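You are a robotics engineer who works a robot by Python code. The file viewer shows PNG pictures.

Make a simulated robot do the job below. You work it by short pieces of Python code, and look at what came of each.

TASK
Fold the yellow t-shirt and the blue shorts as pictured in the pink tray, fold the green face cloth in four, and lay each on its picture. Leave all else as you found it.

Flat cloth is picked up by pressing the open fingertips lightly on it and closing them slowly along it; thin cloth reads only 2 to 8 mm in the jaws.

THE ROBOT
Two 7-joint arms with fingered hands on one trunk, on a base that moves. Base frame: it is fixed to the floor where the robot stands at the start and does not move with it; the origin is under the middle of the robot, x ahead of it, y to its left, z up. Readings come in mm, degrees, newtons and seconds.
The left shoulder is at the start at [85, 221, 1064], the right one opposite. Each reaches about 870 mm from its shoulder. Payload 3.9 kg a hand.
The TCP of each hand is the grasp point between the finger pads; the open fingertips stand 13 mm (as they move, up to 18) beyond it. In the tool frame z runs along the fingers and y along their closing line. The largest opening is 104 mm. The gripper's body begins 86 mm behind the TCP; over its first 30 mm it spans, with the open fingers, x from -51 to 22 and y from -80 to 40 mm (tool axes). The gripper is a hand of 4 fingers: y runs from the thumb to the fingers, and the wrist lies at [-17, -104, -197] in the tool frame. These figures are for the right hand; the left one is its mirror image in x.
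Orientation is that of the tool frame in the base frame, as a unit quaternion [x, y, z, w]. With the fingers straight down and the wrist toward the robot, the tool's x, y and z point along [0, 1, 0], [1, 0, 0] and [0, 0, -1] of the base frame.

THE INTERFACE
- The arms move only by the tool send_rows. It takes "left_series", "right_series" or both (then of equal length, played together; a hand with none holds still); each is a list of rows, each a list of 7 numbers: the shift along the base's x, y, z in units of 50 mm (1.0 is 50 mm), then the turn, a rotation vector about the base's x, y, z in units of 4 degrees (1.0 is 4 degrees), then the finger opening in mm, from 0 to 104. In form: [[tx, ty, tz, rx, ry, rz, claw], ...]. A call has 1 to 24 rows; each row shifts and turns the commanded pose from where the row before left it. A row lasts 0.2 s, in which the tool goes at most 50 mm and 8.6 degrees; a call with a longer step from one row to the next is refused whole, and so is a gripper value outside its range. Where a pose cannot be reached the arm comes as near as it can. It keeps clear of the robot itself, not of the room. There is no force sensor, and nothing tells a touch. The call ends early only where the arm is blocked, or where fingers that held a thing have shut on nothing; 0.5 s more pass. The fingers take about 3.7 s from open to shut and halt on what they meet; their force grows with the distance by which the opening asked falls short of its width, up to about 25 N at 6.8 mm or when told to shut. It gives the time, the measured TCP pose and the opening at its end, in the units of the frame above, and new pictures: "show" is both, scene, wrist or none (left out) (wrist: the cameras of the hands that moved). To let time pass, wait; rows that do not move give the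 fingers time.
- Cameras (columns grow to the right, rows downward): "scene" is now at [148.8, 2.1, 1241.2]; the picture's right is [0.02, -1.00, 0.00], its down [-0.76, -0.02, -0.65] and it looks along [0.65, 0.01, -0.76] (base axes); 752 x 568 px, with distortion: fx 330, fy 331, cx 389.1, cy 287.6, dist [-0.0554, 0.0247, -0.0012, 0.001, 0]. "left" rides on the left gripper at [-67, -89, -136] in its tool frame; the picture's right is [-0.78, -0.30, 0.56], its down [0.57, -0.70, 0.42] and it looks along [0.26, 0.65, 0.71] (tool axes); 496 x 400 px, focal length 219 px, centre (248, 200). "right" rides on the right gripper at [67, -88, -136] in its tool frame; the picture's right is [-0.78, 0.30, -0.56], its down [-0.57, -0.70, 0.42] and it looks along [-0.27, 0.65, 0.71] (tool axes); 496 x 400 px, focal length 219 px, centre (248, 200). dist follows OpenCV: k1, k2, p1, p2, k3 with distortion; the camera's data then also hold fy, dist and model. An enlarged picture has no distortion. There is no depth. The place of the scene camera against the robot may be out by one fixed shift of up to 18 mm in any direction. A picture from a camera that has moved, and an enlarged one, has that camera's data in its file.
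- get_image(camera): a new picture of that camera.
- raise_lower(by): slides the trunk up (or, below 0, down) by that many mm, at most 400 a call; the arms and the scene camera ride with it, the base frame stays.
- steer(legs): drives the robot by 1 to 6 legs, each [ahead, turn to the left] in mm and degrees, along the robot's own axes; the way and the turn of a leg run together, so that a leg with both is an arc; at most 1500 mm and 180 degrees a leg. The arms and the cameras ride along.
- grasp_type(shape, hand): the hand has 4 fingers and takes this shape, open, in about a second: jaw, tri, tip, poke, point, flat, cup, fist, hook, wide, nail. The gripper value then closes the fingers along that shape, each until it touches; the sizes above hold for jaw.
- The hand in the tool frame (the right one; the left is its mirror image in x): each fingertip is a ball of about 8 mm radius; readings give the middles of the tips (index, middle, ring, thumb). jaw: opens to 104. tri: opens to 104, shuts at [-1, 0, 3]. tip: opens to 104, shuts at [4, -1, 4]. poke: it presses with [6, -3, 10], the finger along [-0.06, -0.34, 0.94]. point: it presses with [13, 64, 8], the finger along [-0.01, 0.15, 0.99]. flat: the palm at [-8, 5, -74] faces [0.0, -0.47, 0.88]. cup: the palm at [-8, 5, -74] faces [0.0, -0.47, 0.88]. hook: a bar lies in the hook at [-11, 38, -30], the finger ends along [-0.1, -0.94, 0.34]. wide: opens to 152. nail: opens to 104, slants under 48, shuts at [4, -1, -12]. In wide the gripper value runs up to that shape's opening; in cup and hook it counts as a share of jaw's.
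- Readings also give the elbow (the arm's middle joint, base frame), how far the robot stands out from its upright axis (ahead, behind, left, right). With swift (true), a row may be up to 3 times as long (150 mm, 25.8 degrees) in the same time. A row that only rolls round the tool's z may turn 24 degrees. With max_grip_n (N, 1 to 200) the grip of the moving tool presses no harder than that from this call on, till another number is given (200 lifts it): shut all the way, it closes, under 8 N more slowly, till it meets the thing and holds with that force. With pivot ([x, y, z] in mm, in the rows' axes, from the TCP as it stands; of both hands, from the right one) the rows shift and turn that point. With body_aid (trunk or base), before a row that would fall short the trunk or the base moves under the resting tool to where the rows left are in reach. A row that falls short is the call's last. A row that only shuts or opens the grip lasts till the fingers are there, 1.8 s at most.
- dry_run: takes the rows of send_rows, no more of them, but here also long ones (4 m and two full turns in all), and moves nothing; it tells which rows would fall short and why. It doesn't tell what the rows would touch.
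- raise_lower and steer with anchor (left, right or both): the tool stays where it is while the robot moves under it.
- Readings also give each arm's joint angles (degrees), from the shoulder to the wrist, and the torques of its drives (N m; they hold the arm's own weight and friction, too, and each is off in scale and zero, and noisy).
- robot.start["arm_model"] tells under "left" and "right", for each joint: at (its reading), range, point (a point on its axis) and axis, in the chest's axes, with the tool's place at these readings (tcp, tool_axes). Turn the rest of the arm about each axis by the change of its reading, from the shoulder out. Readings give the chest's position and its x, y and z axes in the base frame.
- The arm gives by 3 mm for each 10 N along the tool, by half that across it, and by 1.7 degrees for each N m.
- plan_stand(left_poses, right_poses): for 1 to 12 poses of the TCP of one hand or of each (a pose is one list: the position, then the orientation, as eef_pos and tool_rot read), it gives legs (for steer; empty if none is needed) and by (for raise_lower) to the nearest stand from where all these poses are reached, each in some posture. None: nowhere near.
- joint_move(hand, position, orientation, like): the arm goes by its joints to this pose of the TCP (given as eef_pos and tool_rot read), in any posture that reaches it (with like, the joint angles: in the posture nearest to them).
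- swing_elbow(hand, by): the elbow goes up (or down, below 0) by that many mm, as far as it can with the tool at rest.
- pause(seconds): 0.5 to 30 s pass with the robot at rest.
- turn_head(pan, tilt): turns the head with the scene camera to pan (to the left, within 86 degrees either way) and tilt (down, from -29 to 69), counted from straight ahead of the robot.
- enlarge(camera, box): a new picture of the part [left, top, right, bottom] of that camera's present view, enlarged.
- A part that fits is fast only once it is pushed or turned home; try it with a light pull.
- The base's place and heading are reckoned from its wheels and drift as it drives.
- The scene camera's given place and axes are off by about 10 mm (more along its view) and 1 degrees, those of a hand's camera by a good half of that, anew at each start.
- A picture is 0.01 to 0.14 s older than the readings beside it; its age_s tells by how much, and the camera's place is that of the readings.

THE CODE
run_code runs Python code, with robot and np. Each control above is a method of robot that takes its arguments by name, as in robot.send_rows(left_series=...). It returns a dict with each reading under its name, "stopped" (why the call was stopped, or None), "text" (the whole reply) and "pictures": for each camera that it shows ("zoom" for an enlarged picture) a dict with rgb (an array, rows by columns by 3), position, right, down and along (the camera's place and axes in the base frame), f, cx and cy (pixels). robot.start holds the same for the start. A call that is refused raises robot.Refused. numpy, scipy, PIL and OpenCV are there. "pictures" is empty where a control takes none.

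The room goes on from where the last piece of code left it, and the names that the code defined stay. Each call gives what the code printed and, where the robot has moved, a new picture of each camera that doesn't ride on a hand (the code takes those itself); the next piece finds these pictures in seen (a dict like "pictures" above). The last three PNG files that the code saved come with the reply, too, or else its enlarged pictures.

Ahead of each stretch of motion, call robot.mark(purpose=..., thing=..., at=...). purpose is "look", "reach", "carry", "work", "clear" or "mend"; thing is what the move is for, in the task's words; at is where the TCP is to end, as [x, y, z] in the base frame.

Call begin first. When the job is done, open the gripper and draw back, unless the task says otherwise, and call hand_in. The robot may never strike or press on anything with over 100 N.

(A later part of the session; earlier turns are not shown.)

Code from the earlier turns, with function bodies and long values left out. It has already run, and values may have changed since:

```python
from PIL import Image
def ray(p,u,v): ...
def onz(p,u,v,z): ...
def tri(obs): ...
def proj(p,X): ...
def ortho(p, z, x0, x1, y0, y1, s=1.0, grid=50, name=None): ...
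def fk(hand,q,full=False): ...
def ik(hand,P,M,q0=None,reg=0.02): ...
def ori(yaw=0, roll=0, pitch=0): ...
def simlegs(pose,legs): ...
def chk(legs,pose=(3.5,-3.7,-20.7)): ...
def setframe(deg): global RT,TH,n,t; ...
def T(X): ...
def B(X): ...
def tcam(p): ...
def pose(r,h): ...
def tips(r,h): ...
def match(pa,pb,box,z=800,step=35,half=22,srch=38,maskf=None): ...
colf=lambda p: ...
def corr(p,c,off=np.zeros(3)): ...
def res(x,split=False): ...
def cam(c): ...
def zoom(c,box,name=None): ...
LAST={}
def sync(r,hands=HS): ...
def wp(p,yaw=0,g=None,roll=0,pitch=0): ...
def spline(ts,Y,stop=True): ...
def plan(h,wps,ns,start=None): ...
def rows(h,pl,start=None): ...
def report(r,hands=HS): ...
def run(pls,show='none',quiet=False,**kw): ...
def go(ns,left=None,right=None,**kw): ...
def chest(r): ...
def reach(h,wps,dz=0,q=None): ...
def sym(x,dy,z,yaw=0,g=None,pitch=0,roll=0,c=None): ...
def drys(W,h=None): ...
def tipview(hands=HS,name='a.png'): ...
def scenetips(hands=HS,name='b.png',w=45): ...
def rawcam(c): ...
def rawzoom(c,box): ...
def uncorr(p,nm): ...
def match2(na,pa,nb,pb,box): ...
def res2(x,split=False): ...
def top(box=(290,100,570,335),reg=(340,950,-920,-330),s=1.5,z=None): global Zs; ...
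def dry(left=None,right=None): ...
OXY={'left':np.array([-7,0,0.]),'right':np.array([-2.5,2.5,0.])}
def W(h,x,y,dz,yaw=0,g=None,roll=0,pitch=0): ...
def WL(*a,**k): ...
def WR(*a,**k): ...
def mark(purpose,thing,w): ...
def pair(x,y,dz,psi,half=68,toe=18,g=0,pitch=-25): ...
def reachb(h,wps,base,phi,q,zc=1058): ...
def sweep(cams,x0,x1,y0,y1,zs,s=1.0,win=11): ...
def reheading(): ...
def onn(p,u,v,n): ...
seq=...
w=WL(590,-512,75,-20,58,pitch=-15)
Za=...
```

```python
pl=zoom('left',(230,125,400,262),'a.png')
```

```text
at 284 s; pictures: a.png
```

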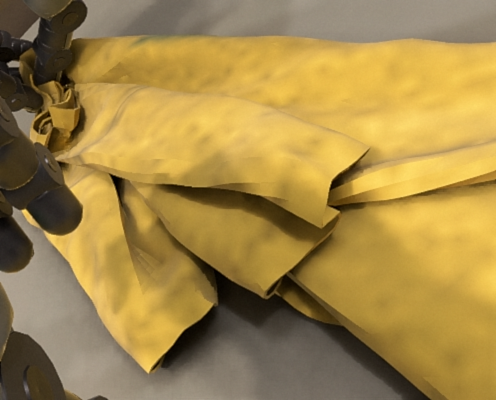

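```python
for nm,a,b in [('Lcuff left',(143,434),(149,373)),('Lcuff right',(243,443),(215,305)),('mid left',(265,463),(265,297)),('mid right',(361,463),(339,213)),('top left',(337,455),(321,228)),('top right',(435,444),(369,148))]:
    X,e=tri([(Za,*a),(pl,*b)]);print(nm,X.round(),e)
print(pl['position'])
```

```text
Lcuff left [ 642. -513.  796.] [0.5, 0.5]
Lcuff right [ 645. -554.  790.] [0.3, 0.3]
mid left [ 607. -565.  815.] [0.4, 0.4]
mid right [ 596. -601.  827.] [1.4, 1.4]
top left [ 594. -592.  832.] [0.8, 0.8]
top right [ 605. -629.  828.] [0.9, 0.9]
[ 446.18 -526.67 1005.58]
at 284 s; pictures: none, as the robot has not moved
```

```python
w=WL(655,-524,-4,-5,52,pitch=-2)
mark('mend','yellow t-shirt: left sleeve cuff',w)
r=go([4,3],[WL(648,-522,24,-7,52,pitch=-4),w],None)
tipview(('left',))
```

```text
left P [ 662.5 -524.2  818. ] err [ 0.5 -0.5  6. ] rot [-0.3 -0.4 -0.3] gap 51.9 tipz [816.1 815.5 817.9 813.8]
   tips [[-9.8, 33.6, 3.4], [11.2, 33.8, 3.9], [32.0, 34.3, 1.4], [0.8, -34.8, 2.7]] q [68.9, 47.4, -73.8, 100.0, 43.1, -64.4, 69.8] tq [13.79, 3.68, 4.37, 0.79, -0.15, 0.06, -0.15] elbow [ 332. -224. 1024.]
at 286 s; pictures: scene, a.png
```

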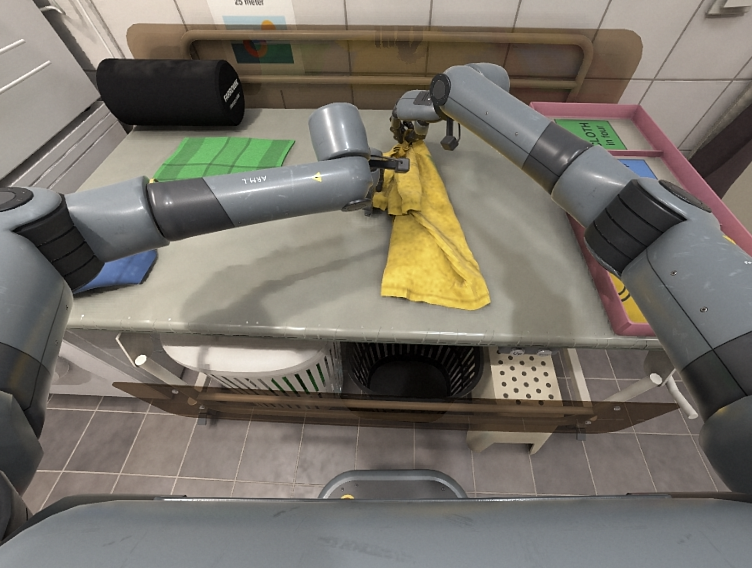

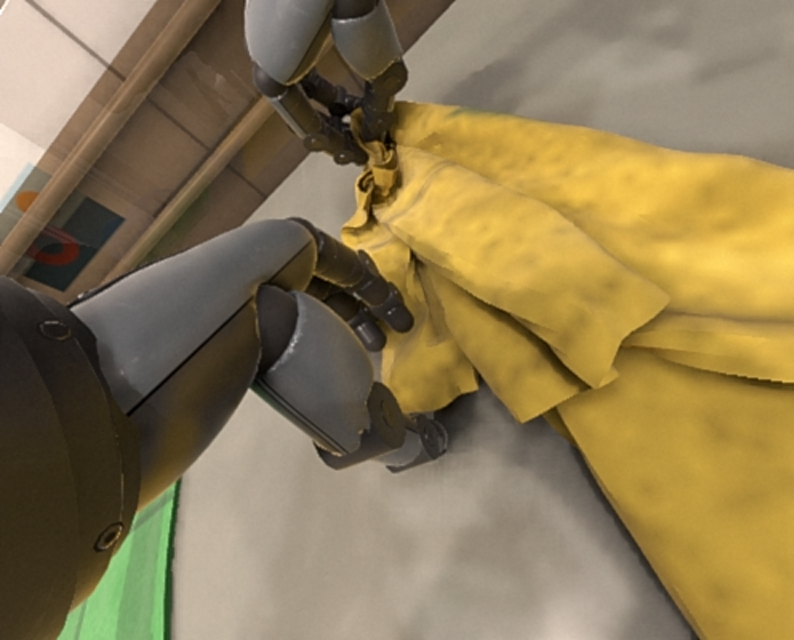

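```python
r=go([2,10,3],[WL(656,-524,-1.5,-5,44,pitch=-2),WL(664,-524,-2,-5,0,pitch=-2),WL(664,-524,-2,-5,0,pitch=-2)],None)
if r['left_finger_gap']>3:
    w=WL(715,-425,45,-45,0,pitch=-8)
    mark('mend','yellow t-shirt: swing the left sleeve out',w)
    r=go([3,7],[WL(666,-512,25,-12,0,pitch=-3),w],None)
tipview(('left',));top();
```

```text
left P [ 671.4 -525.4  818.7] err [ 0.4 -1.7  4.7] rot [-0.3 -0.6 -0.3] gap 7.8 tipz [815.7 815.8 818.8 818.5]
   tips [[-8.4, 12.1, 3.6], [11.7, 11.9, 3.4], [29.7, 8.1, 0.1], [0.1, -3.1, 0.1]] q [69.3, 46.5, -73.6, 98.0, 43.5, -63.7, 68.9] tq [14.15, 5.27, 5.11, 0.12, -0.57, -0.1, -0.16] elbow [ 335. -228. 1023.]
left P [ 721.9 -425.2  861. ] err [-0.1 -0.5 -0. ] rot [-0.2  0.1 -0.1] gap 5.5 tipz [859.1 859.4 861.8 860.5]
   tips [[-8.4, 13.1, 3.8], [11.1, 10.4, 3.1], [30.1, 6.1, 0.0], [0.0, -2.4, 0.2]] q [71.0, 56.7, -64.9, 81.5, 95.9, -45.1, -12.3] tq [19.04, 9.68, 7.24, 0.27, -0.93, 0.56, -0.21] elbow [ 314. -191. 1056.]
at 297 s; pictures: scene, a.png, b.png, o.png
```

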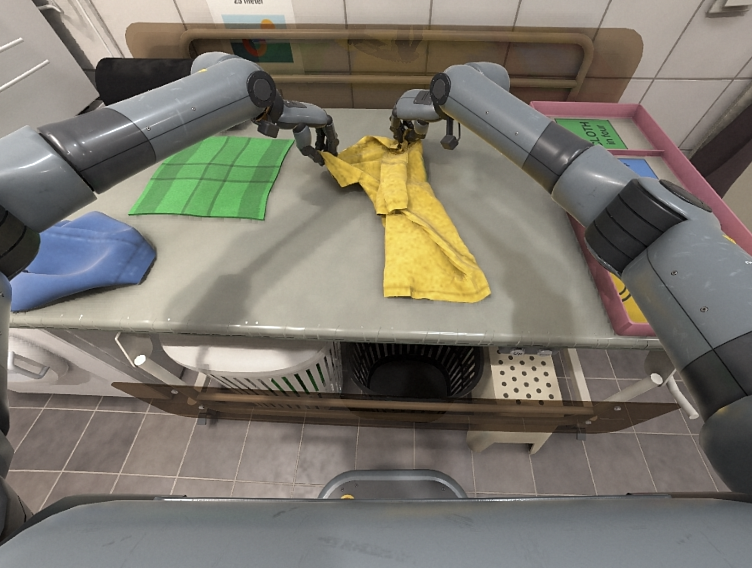

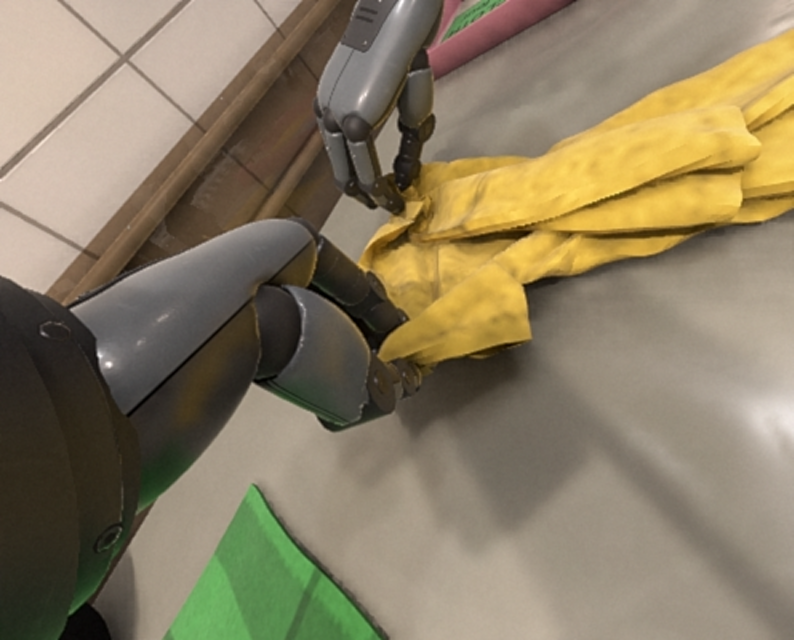

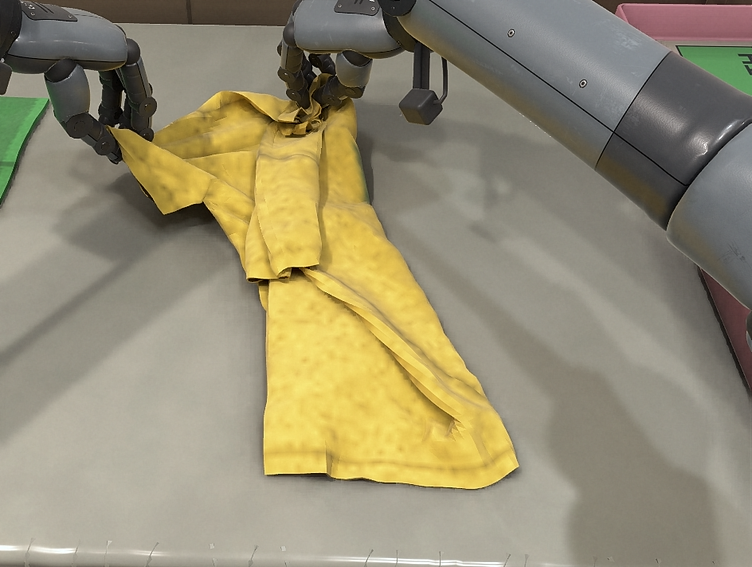

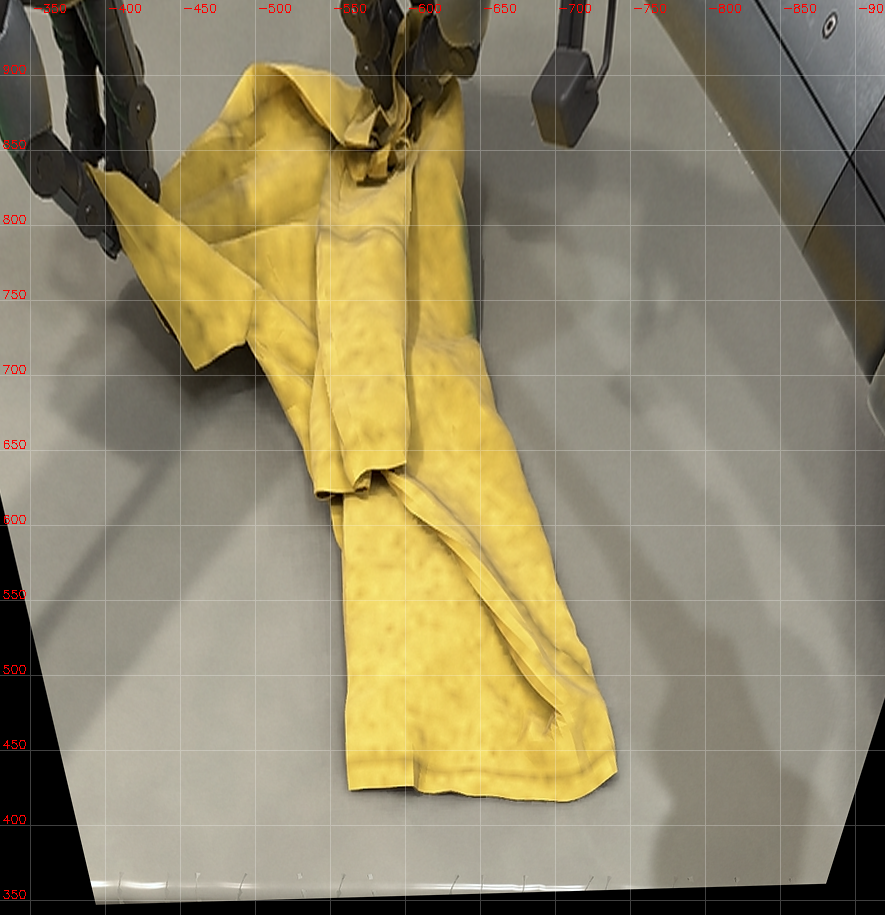

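```python
w=WR(612,-580,72,8,54,pitch=-15)
mark('mend','yellow t-shirt: right sleeve cuff',WR(615,-580,15))
r=go([5,4,7,5],None,[WR(824,-607,24,60,40,pitch=-16,roll=-20),WR(815,-612,80,56,48,pitch=-16,roll=-16),WR(680,-600,105,25,54,pitch=-15,roll=-4),w])
Za=zoom('scene',(335,125,465,235),'b.png');pl=zoom('left',(330,30,496,180),'c.png');tipview(('right',))
```

```text
right P [ 614.4 -581.9  882.6] err [-0.1  0.5 -0.4] rot [-0.3 -0.1  0.1] gap 52.6 tipz [887.5 887.3 891.9 870.9]
   tips [[9.8, 34.2, 4.0], [-11.7, 33.8, 4.3], [-33.7, 35.5, 0.1], [-0.3, -34.9, 2.8]] q [53.4, 38.3, -56.2, 114.1, 18.6, -82.8, 69.1] tq [14.2, 3.12, 8.1, 4.23, -1.64, 0.11, 0.2] elbow [ 339. -928.  944.]
at 303 s; pictures: scene, b.png, c.png, a.png
```

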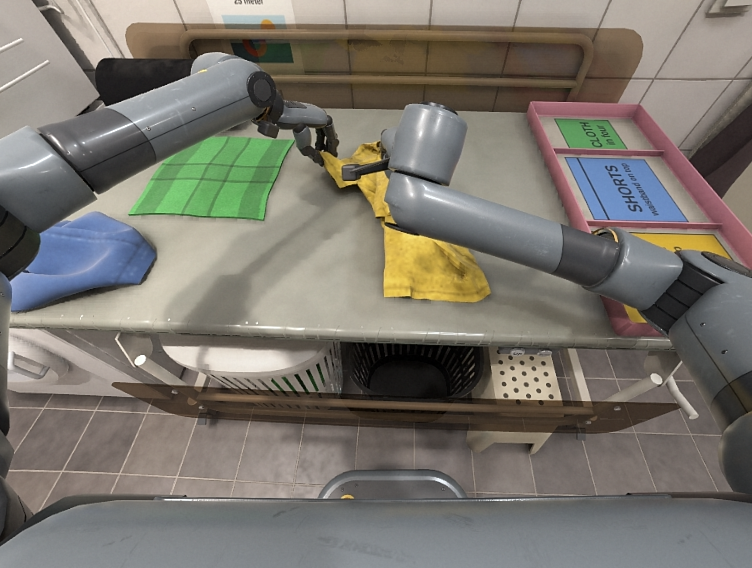

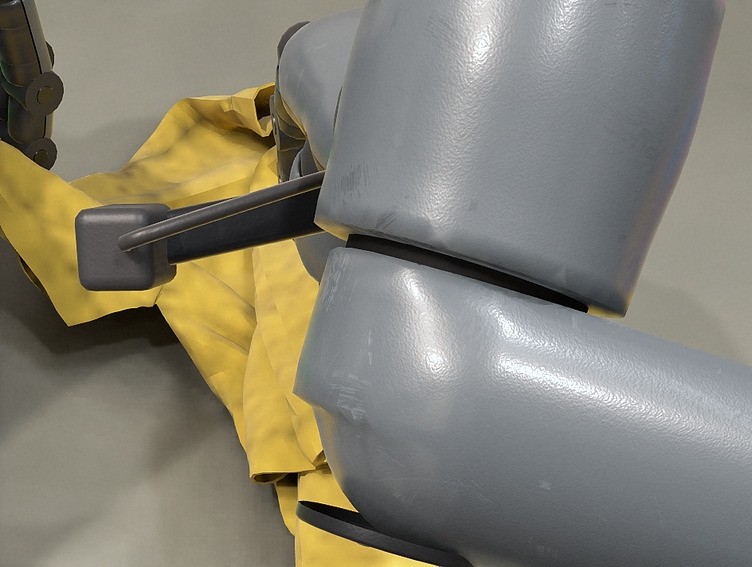

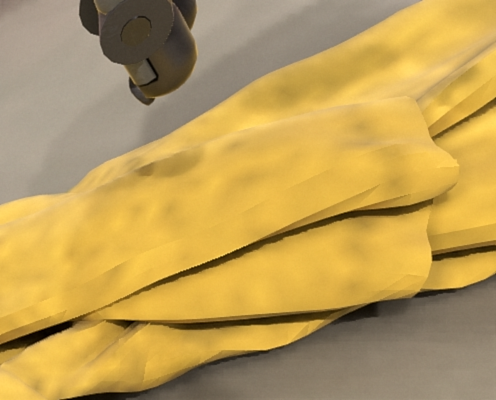

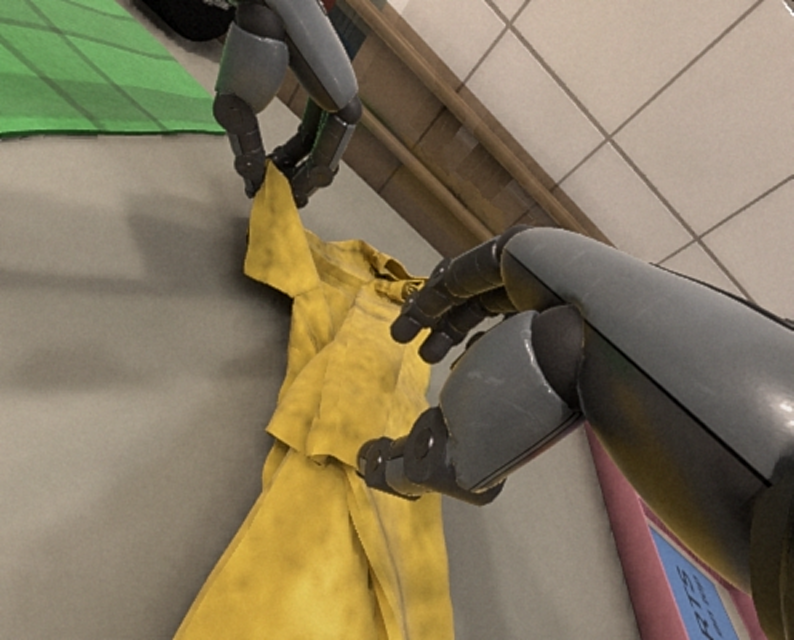

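```python
mark('mend','yellow t-shirt: raise the right elbow clear of the tray',WR(612,-580,72))
r=robot.swing_elbow(hand='right',by=130);LAST['r']=r;report(r,('right',))
pr=zoom('right',(140,215,270,320),'a.png');pl=zoom('left',(400,45,496,150),'c.png');Za=zoom('scene',(335,125,465,235),'b.png')
```

```text
right P [ 615.3 -582.6  881.9] err [ 0.7 -0.2 -1.1] rot [-0.1  0.1  0.2] gap 52.6 tipz [886.8 886.4 891.  870.2]
   tips [[9.8, 34.2, 4.0], [-11.7, 33.8, 4.3], [-33.7, 35.5, 0.1], [-0.3, -34.9, 2.8]] q [78.2, 52.4, -81.9, 117.2, 31.4, -70.8, 89.6] tq [14.13, 4.85, 9.42, -0.24, -1.55, -0.09, 0.11] elbow [ 358. -952. 1068.]
at 304 s; pictures: scene, a.png, c.png, b.png
```

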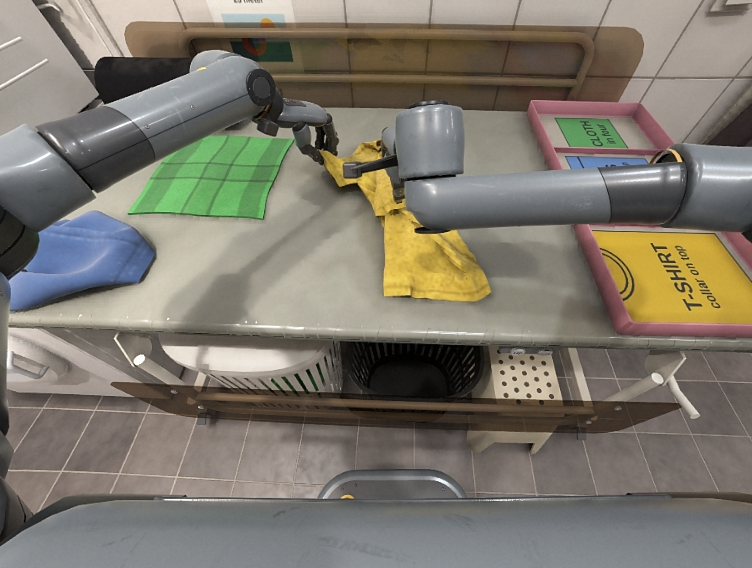

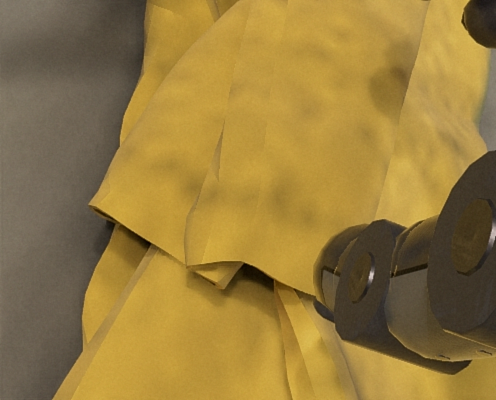

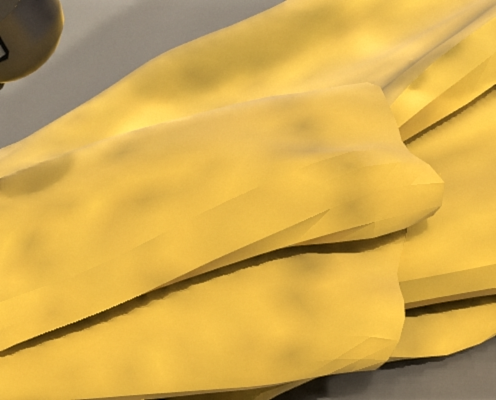

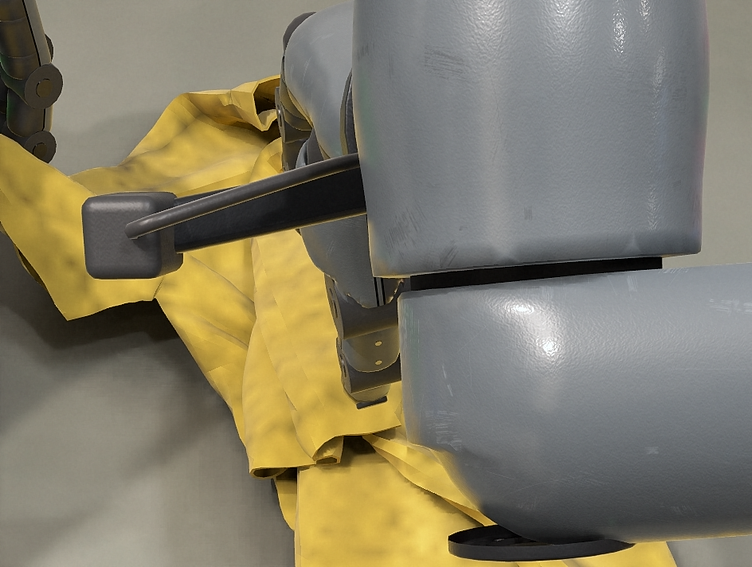

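```python
for nm,obs in [('mid left',[(Za,249,471),(pr,88,206),(pl,388,362)]),('top left',[(Za,313,456),(pr,186,265),(pl,441,205)]),('top mid',[(Za,345,435),(pr,243,262),(pl,403,145)]),('top right',[(Za,401,425),(pl,380,88)]),('body edge',[(Za,298,470),(pr,155,247),(pl,404,285)])]:
    X,e=tri(obs);print(nm,X.round(),e)
print(tips(r,'right')+OXY['right'])
```

```text
mid left [ 592. -541.  821.] [1.5, 1.7, 0.5]
top left [ 586. -565.  835.] [0.8, 1.1, 0.6]
top mid [ 591. -575.  841.] [0.2, 1.4, 1.3]
top right [ 596. -595.  841.] [0.4, 0.4]
body edge [ 591. -558.  823.] [0.6, 0.9, 0.6]
[[ 645.02 -565.63  886.8 ]
 [ 647.79 -586.96  886.45]
 [ 651.49 -608.64  890.99]
 [ 580.07 -585.26  870.23]]
at 304 s; pictures: none, as the robot has not moved
```

```python
w=WR(608,-577,19,12,50,pitch=-4)
mark('mend','yellow t-shirt: right sleeve cuff',w)
r=go([4],None,[w])
tipview(('right',),'c.png')
r=go([12,3],None,[WR(598,-579,17,12,0,pitch=-4),WR(598,-579,17,12,0,pitch=-4)])
tipview(('right',));pl=zoom('left',(370,25,496,150),'b.png')
```

```text
right P [ 610.7 -578.9  829.8] err [ 0.1  0.5 -0.2] rot [-0.1 -0.1  0.2] gap 50.0 tipz [827.6 828.7 832.5 825.1]
   tips [[9.4, 31.8, 4.4], [-10.5, 33.2, 3.5], [-32.7, 33.4, -0.2], [-0.5, -33.3, 2.3]] q [77.1, 49.3, -83.2, 111.2, 41.5, -65.7, 81.6] tq [14.39, 5.24, 8.97, 0.54, -1.47, -0.08, 0.21] elbow [ 363. -942. 1059.]
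right P [ 601.4 -580.9  827.8] err [ 0.8  0.5 -0.2] rot [-0.2 -0.   0.2] gap 5.2 tipz [824.5 825.8 828.9 829. ]
   tips [[7.3, 11.2, 4.1], [-10.7, 11.0, 2.8], [-30.6, 6.0, -0.6], [0.8, 1.0, -1.1]] q [76.4, 50.2, -83.2, 113.3, 40.5, -66.5, 82.5] tq [14.52, 5.44, 8.77, 0.68, -1.33, -0.03, 0.18] elbow [ 361. -946. 1057.]
at 310 s; pictures: scene, c.png, a.png, b.png
```

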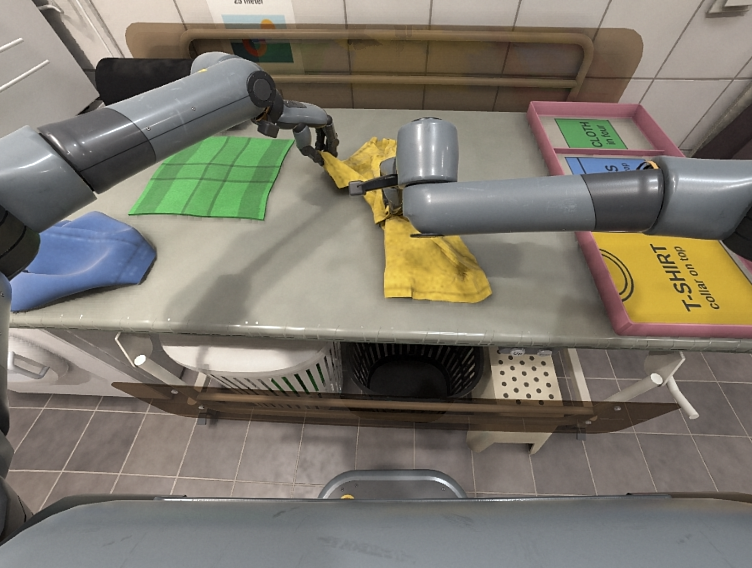

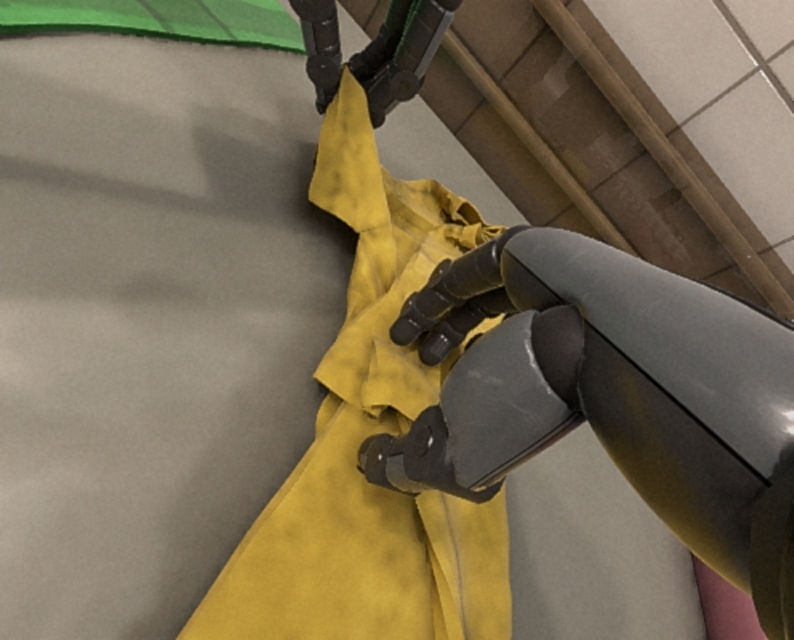

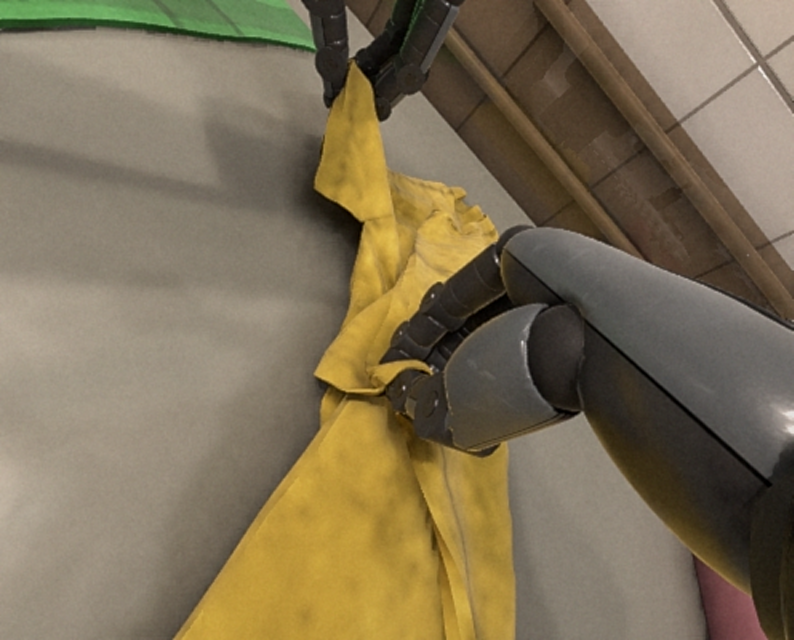

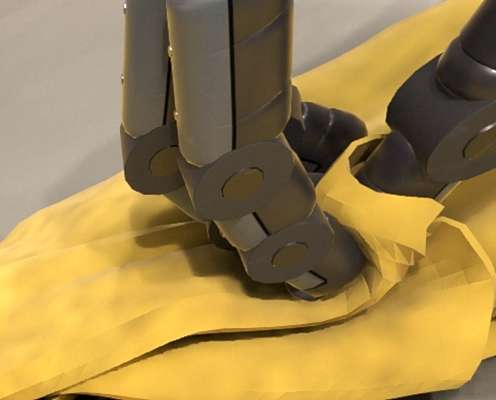

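```python
wl=WL(690,-395,120,-45,0,pitch=-12);wr=WR(690,-815,120,45,0,pitch=-12)
mark('mend','yellow t-shirt: spread the sleeves',wr)
r=go([3,5,6],[WL(714,-424,52,-45,0,pitch=-8),WL(705,-412,85,-45,0,pitch=-10),wl],[WR(603,-590,65,16,0,pitch=-6),WR(645,-690,125,30,0,pitch=-10),wr])
top((260,80,590,335));tipview()
```

```text
left P [ 696.9 -394.4  936.4] err [-0.   0.4  0.4] rot [ 0.2 -0.1  0.1] gap 5.3 tipz [935.  935.5 937.7 935.7]
   tips [[-7.9, 13.3, 4.2], [11.1, 10.4, 3.1], [30.1, 6.1, 0.0], [0.0, -2.4, 0.2]] q [70.7, 67.5, -58.6, 90.9, 100.4, -47.5, -11.9] tq [18.06, 9.23, 7.18, 0.01, -1.0, 0.87, -0.09] elbow [ 279. -154. 1081.]
right P [ 692.6 -816.6  930.6] err [ 0.   0.8 -0.4] rot [ 0.   0.1 -0.2] gap 4.2 tipz [928.7 930.1 931.2 932.1]
   tips [[8.0, 10.6, 4.2], [-10.7, 11.0, 2.8], [-30.1, 4.8, 0.3], [0.2, 1.8, -1.2]] q [74.9, 79.0, -68.6, 94.6, 110.5, -41.7, -16.4] tq [14.4, 9.08, 9.54, -1.57, -0.76, 0.59, 0.22] elbow [  270. -1046.  1114.]
at 315 s; pictures: scene, b.png, o.png, a.png
```

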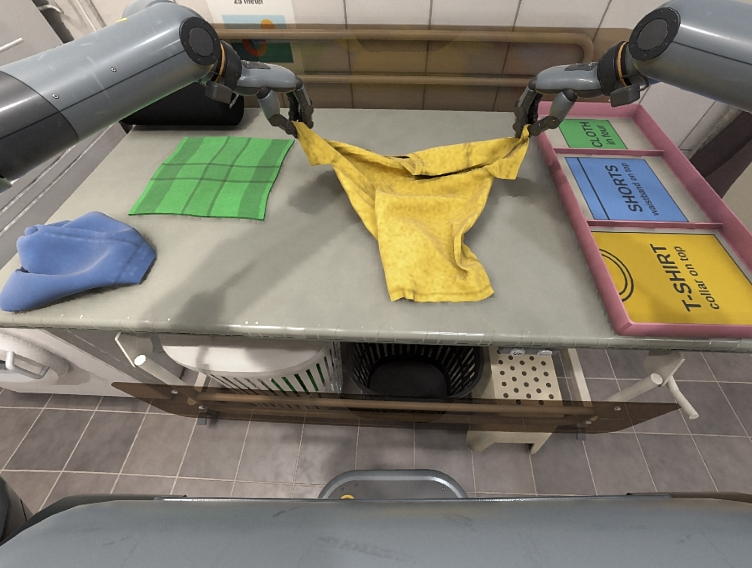

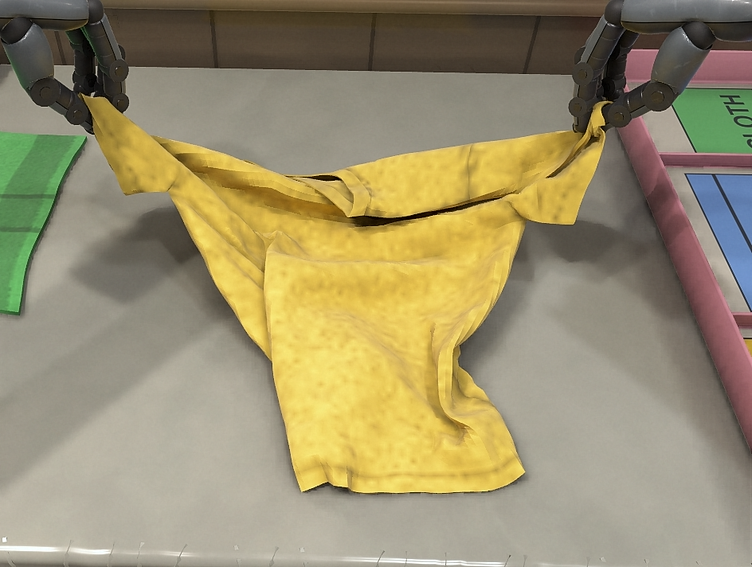

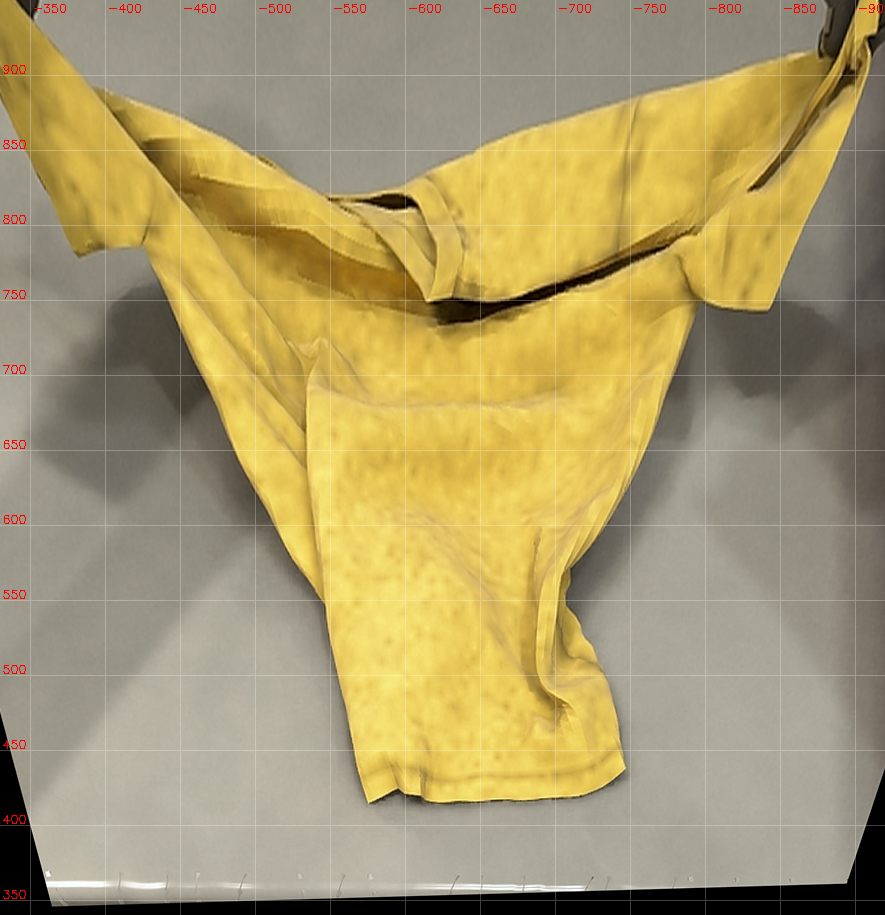

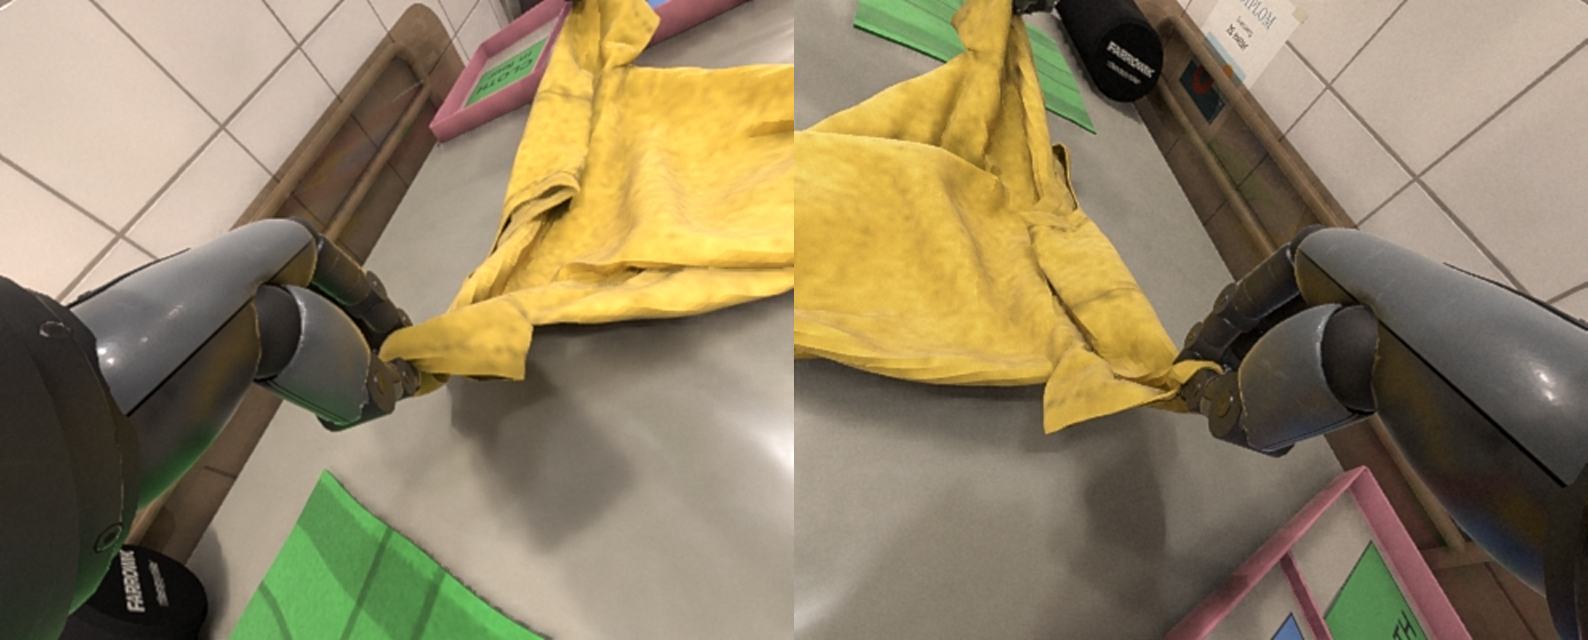

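```python
L=[WL(600,-378,300,-45,0,pitch=-25),WL(480,-368,510,-45,0,pitch=-42)];R=[WR(600,-835,305,45,0,pitch=-25),WR(480,-848,515,45,0,pitch=-42)]
if dry(L,R):
    mark('mend','yellow t-shirt: let it hang open',R[-1])
    r=go([8,9],L,R)
    Za=zoom('scene',(200,0,600,300),'b.png');tipview()
```

```text
every row is in reach
left P [ 487.  -367.7 1326.4] err [0.  0.1 0.4] rot [-0.1  0.2  0.1] gap 2.9 tipz [1331.9 1330.9 1330.3 1325.9]
   tips [[-8.0, 12.9, 4.3], [11.5, 12.2, 4.8], [30.3, 5.7, -0.2], [0.2, -1.2, -0.4]] q [77.4, 107.2, -25.3, 108.6, 137.8, -49.6, -4.8] tq [7.96, 4.74, 4.81, -3.2, -0.83, 1.14, -0.16] elbow [  98. -105. 1182.]
right P [ 482.7 -849.6 1325.4] err [ 0.1  0.8 -0.6] rot [-0.  -0.1 -0.1] gap 3.8 tipz [1329.4 1330.7 1328.4 1327.5]
   tips [[8.0, 10.6, 4.2], [-10.7, 11.0, 2.8], [-30.1, 4.8, 0.3], [0.2, 1.8, -1.2]] q [91.5, 117.7, -42.5, 107.8, 146.7, -51.7, -12.7] tq [5.28, 1.58, 6.05, -5.39, -0.43, 0.94, 0.12] elbow [   81. -1079.  1184.]
at 320 s; pictures: scene, b.png, a.png
```

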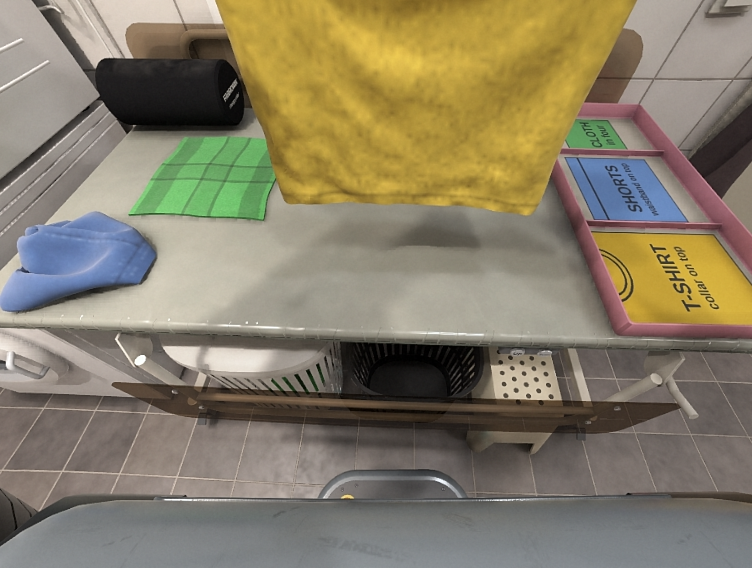

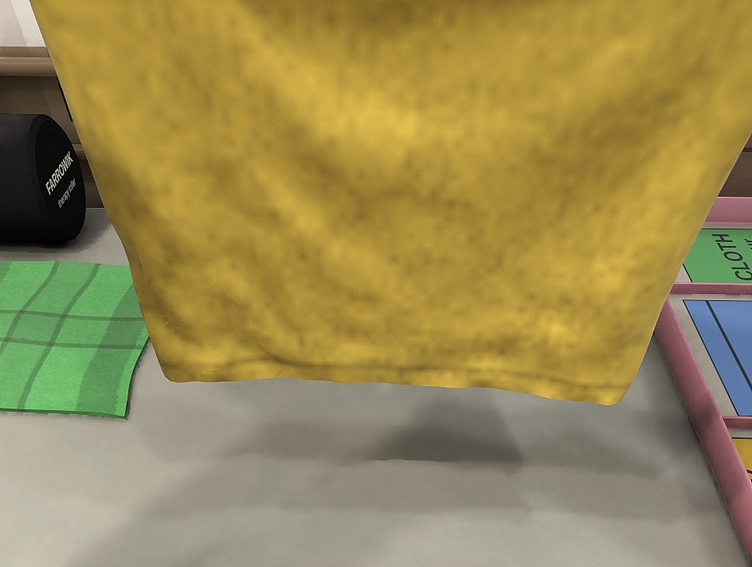

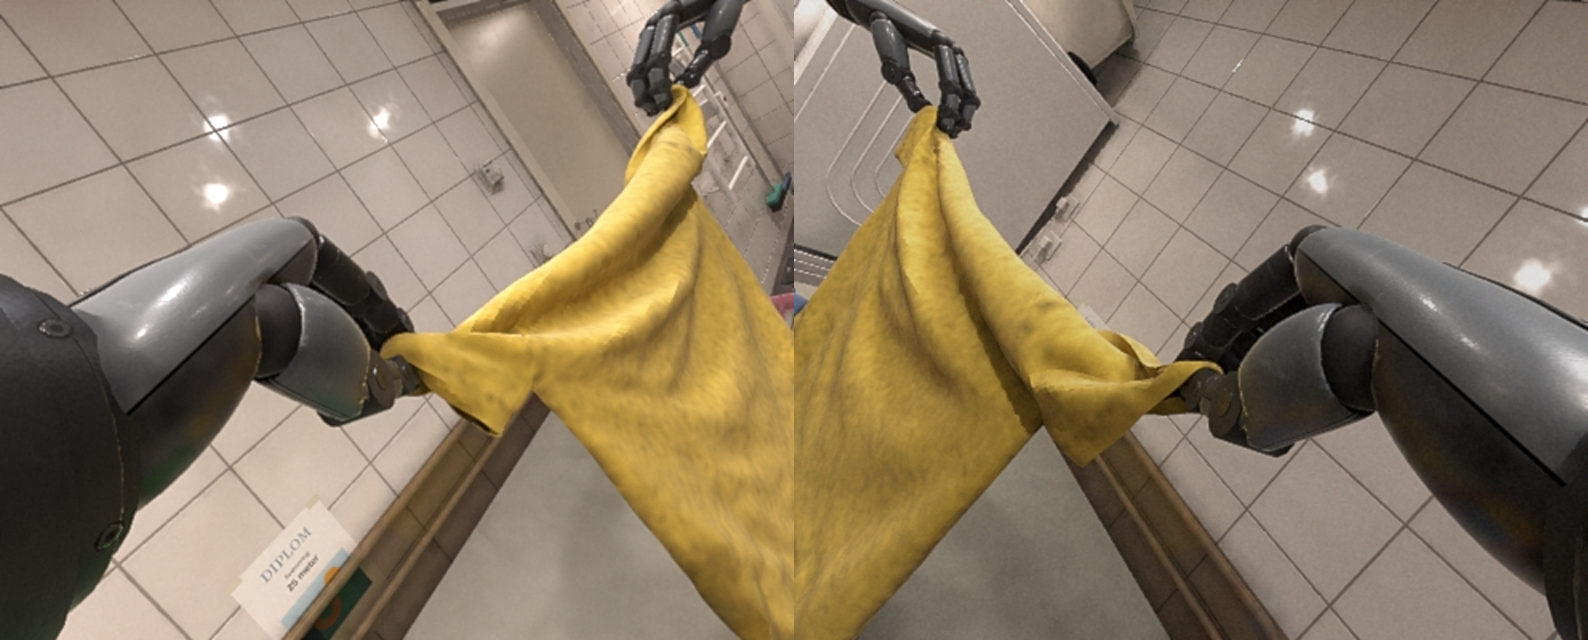

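```python
p=cam('scene');tipview();Image.fromarray(p['rgb']).save('s.png')
for uv in [(286,204),(410,206),(530,215)]:
    print(uv,[onn(p,*uv,n).round() for n in (450,480,510)])
```

```text
(286, 204) [array([ 450., -436.,  974.]), array([ 480., -423.,  948.]), array([ 510., -410.,  922.])]
(410, 206) [array([ 450., -597.,  974.]), array([ 480., -598.,  948.]), array([ 510., -600.,  922.])]
(530, 215) [array([ 450., -755.,  964.]), array([ 480., -771.,  937.]), array([ 510., -787.,  910.])]
at 320 s; pictures: a.png, s.png
```

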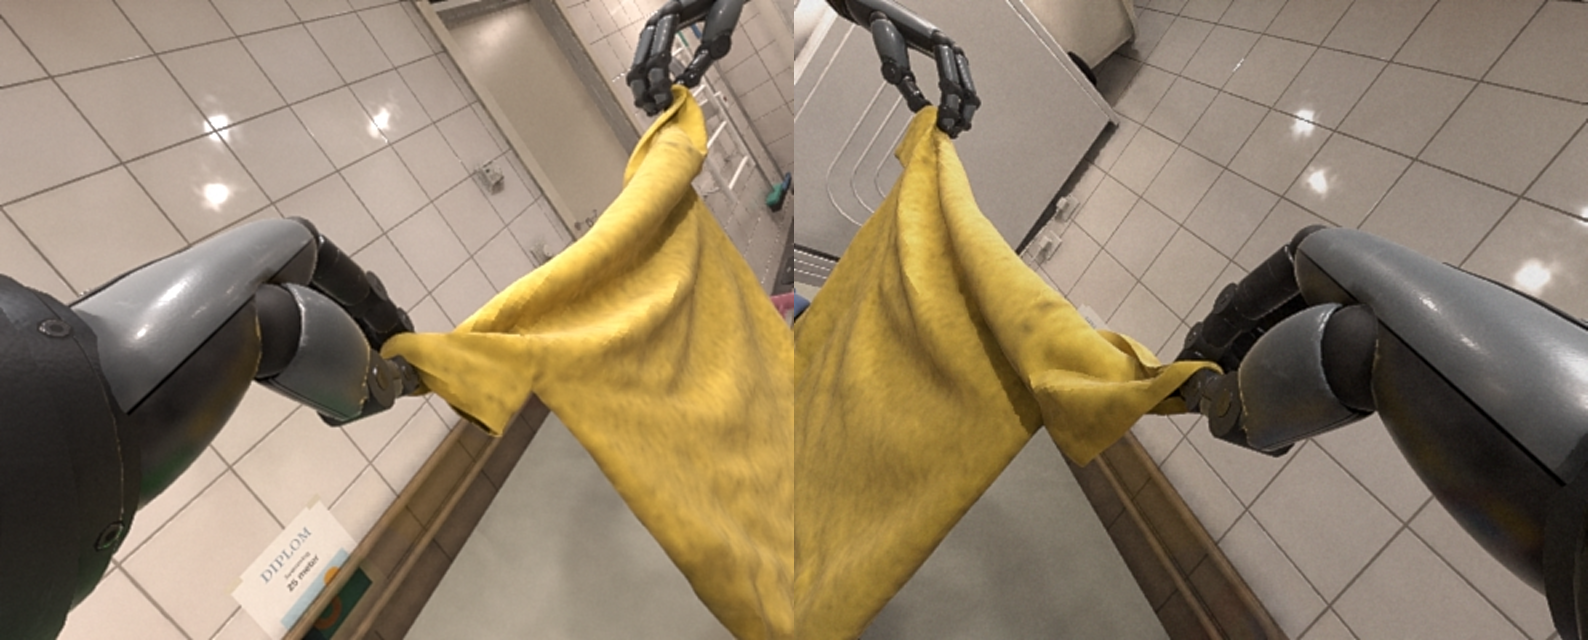

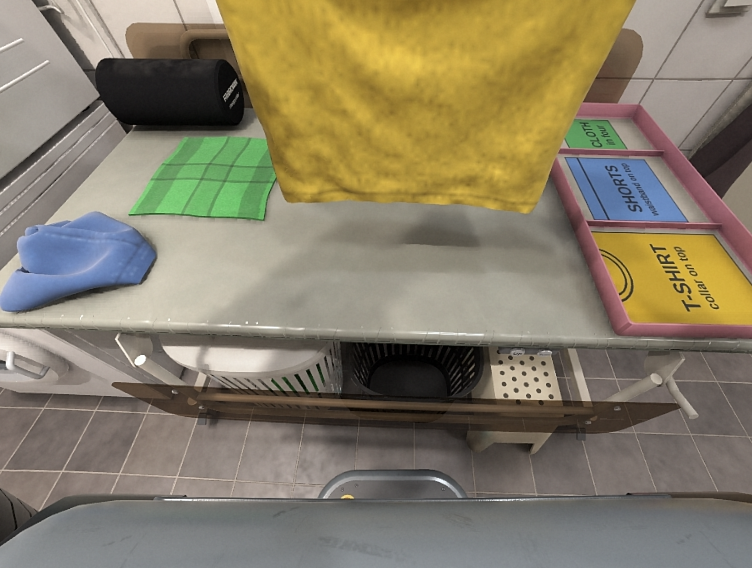

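```python
pts=[(352,435,-42),(358,372,-38),(500,268,-28),(640,165,-20),(762,88,-15)]
L=[WL(x,-376,dz-3,-48,0,pitch=pt) for x,dz,pt in pts];R=[WR(x,-862,dz+4,48,0,pitch=pt) for x,dz,pt in pts]
if dry(L,R):
    mark('mend','yellow t-shirt: lay it flat, face down',R[-1])
    r=go([7,4,6,6,7],L,R)
    top((260,80,590,335));tipview()
```

```text
right hand would fall short: row 2 (row 2: joint 2 at its end (1 is at the shoulder); short by 39.0 mm and 2.0 degrees; another posture of the arm reaches the last pose; with body_aid the robot looks for a place from which the rows are in reach)
at 320 s; pictures: scene
```

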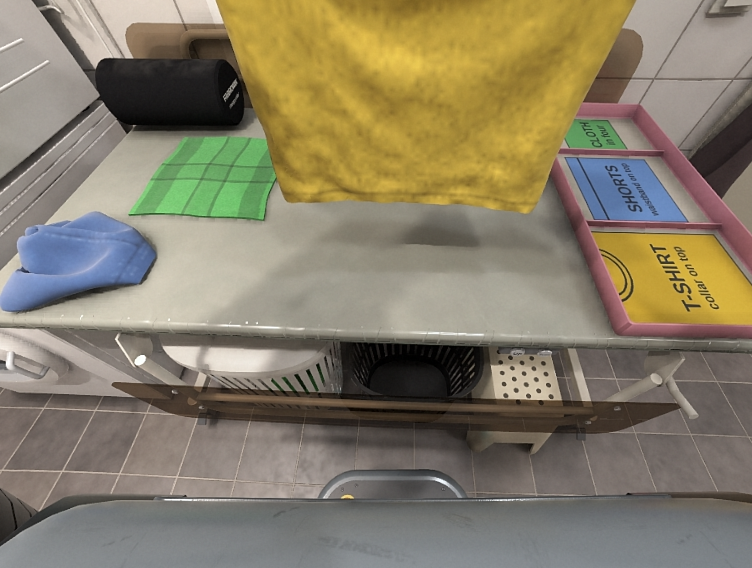

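```python
for yw,p1,p2 in [(62,-42,-38),(70,-40,-35),(60,-30,-28),(75,-45,-42)]:
    pts=[(355,435,p1,yw),(360,372,p2,yw),(500,268,-28,yw-5),(640,165,-20,52),(762,88,-15,48)]
    L=[WL(x,-376,dz-3,-y_,0,pitch=pt) for x,dz,pt,y_ in pts];R=[WR(x,-862,dz+4,y_,0,pitch=pt) for x,dz,pt,y_ in pts]
    print(yw,p1);ok=dry(L,R)
    if ok: break
reach('right',R);reach('left',L)
```

```text
62 -42
every row is in reach
right [ 358. -864. 1250.] q [136. 138. -83. 121. 162. -69. -27.] err 0 0.0 elbow [   20. -1085.  1088.]
right [ 363. -864. 1187.] q [133. 143. -88. 127. 160. -69. -32.] err 0 0.0 elbow [    1. -1078.  1072.]
right [ 503. -864. 1083.] q [ 122.  122. -102.  119.  150.  -52.  -43.] err 0 0.0 elbow [   77. -1090.  1146.]
right [ 643. -864.  980.] q [ 106.   92. -104.   95.  152.  -41.  -52.] err 0 0.0 elbow [  212. -1058.  1185.]
right [ 765. -864.  903.] q [ 91.  63. -96.  57. 152. -46. -57.] err 0 0.0 elbow [ 333. -980. 1136.]
left [ 362. -376. 1248.] q [ 29.  68.  44. 127. 127. -77.   5.] err 0 0.0 elbow [ 170. -102. 1000.]
left [ 367. -376. 1185.] q [ 21.  61.  46. 134. 125. -80.   1.] err 0 0.0 elbow [ 155. -109.  959.]
left [ 507. -376. 1081.] q [ 26.  63.  16. 123. 105. -73. -11.] err 0 0.0 elbow [ 181. -116.  966.]
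left [ 647. -376.  978.] q [ 42.  53. -10. 100.  87. -71. -19.] err 0 0.0 elbow [ 256. -162.  960.]
left [ 769. -376.  901.] q [ 60.  38. -23.  61.  80. -67. -35.] err 0 0.0 elbow [ 335. -244.  989.]
at 320 s; pictures: scene
```

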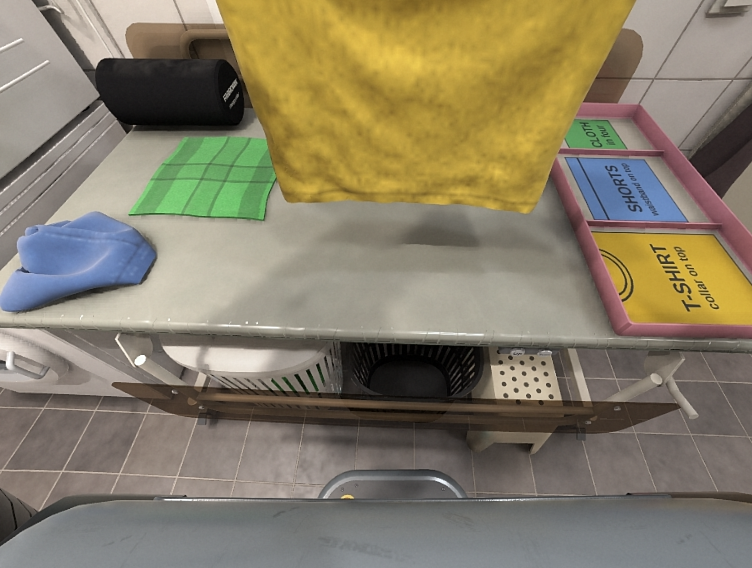

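```python
mark('mend','yellow t-shirt: lay it flat, face down',R[-1])
r=go([7,4,6,6,7],L,R)
top((260,80,590,335));tipview()
```

```text
left P [ 769.2 -376.4  902. ] err [ 0.2 -0.6  1. ] rot [-0.  -0.2 -0.2] gap 2.8 tipz [901.2 900.6 903.8 902.1]
   tips [[-8.0, 12.9, 4.3], [11.5, 12.2, 4.8], [30.3, 5.7, -0.2], [0.2, -1.2, -0.4]] q [88.4, 54.0, -86.0, 57.2, 138.5, -43.5, -46.6] tq [21.14, 8.09, 5.36, -2.14, -0.32, 0.5, -0.03] elbow [ 334. -223. 1117.]
right P [ 764.7 -864.8  903. ] err [ 0.1 -0.4 -0. ] rot [ 0.1 -0.4 -0. ] gap 3.6 tipz [901.7 901.8 904.1 904.6]
   tips [[8.0, 10.6, 4.2], [-11.3, 10.3, 4.1], [-30.1, 4.8, 0.3], [0.2, 1.8, -1.2]] q [83.6, 64.8, -81.9, 60.2, 138.8, -46.7, -50.3] tq [17.44, 8.67, 7.47, -2.41, -0.18, 0.44, 0.16] elbow [ 326. -994. 1114.]
at 329 s; pictures: scene, b.png, o.png, a.png
```

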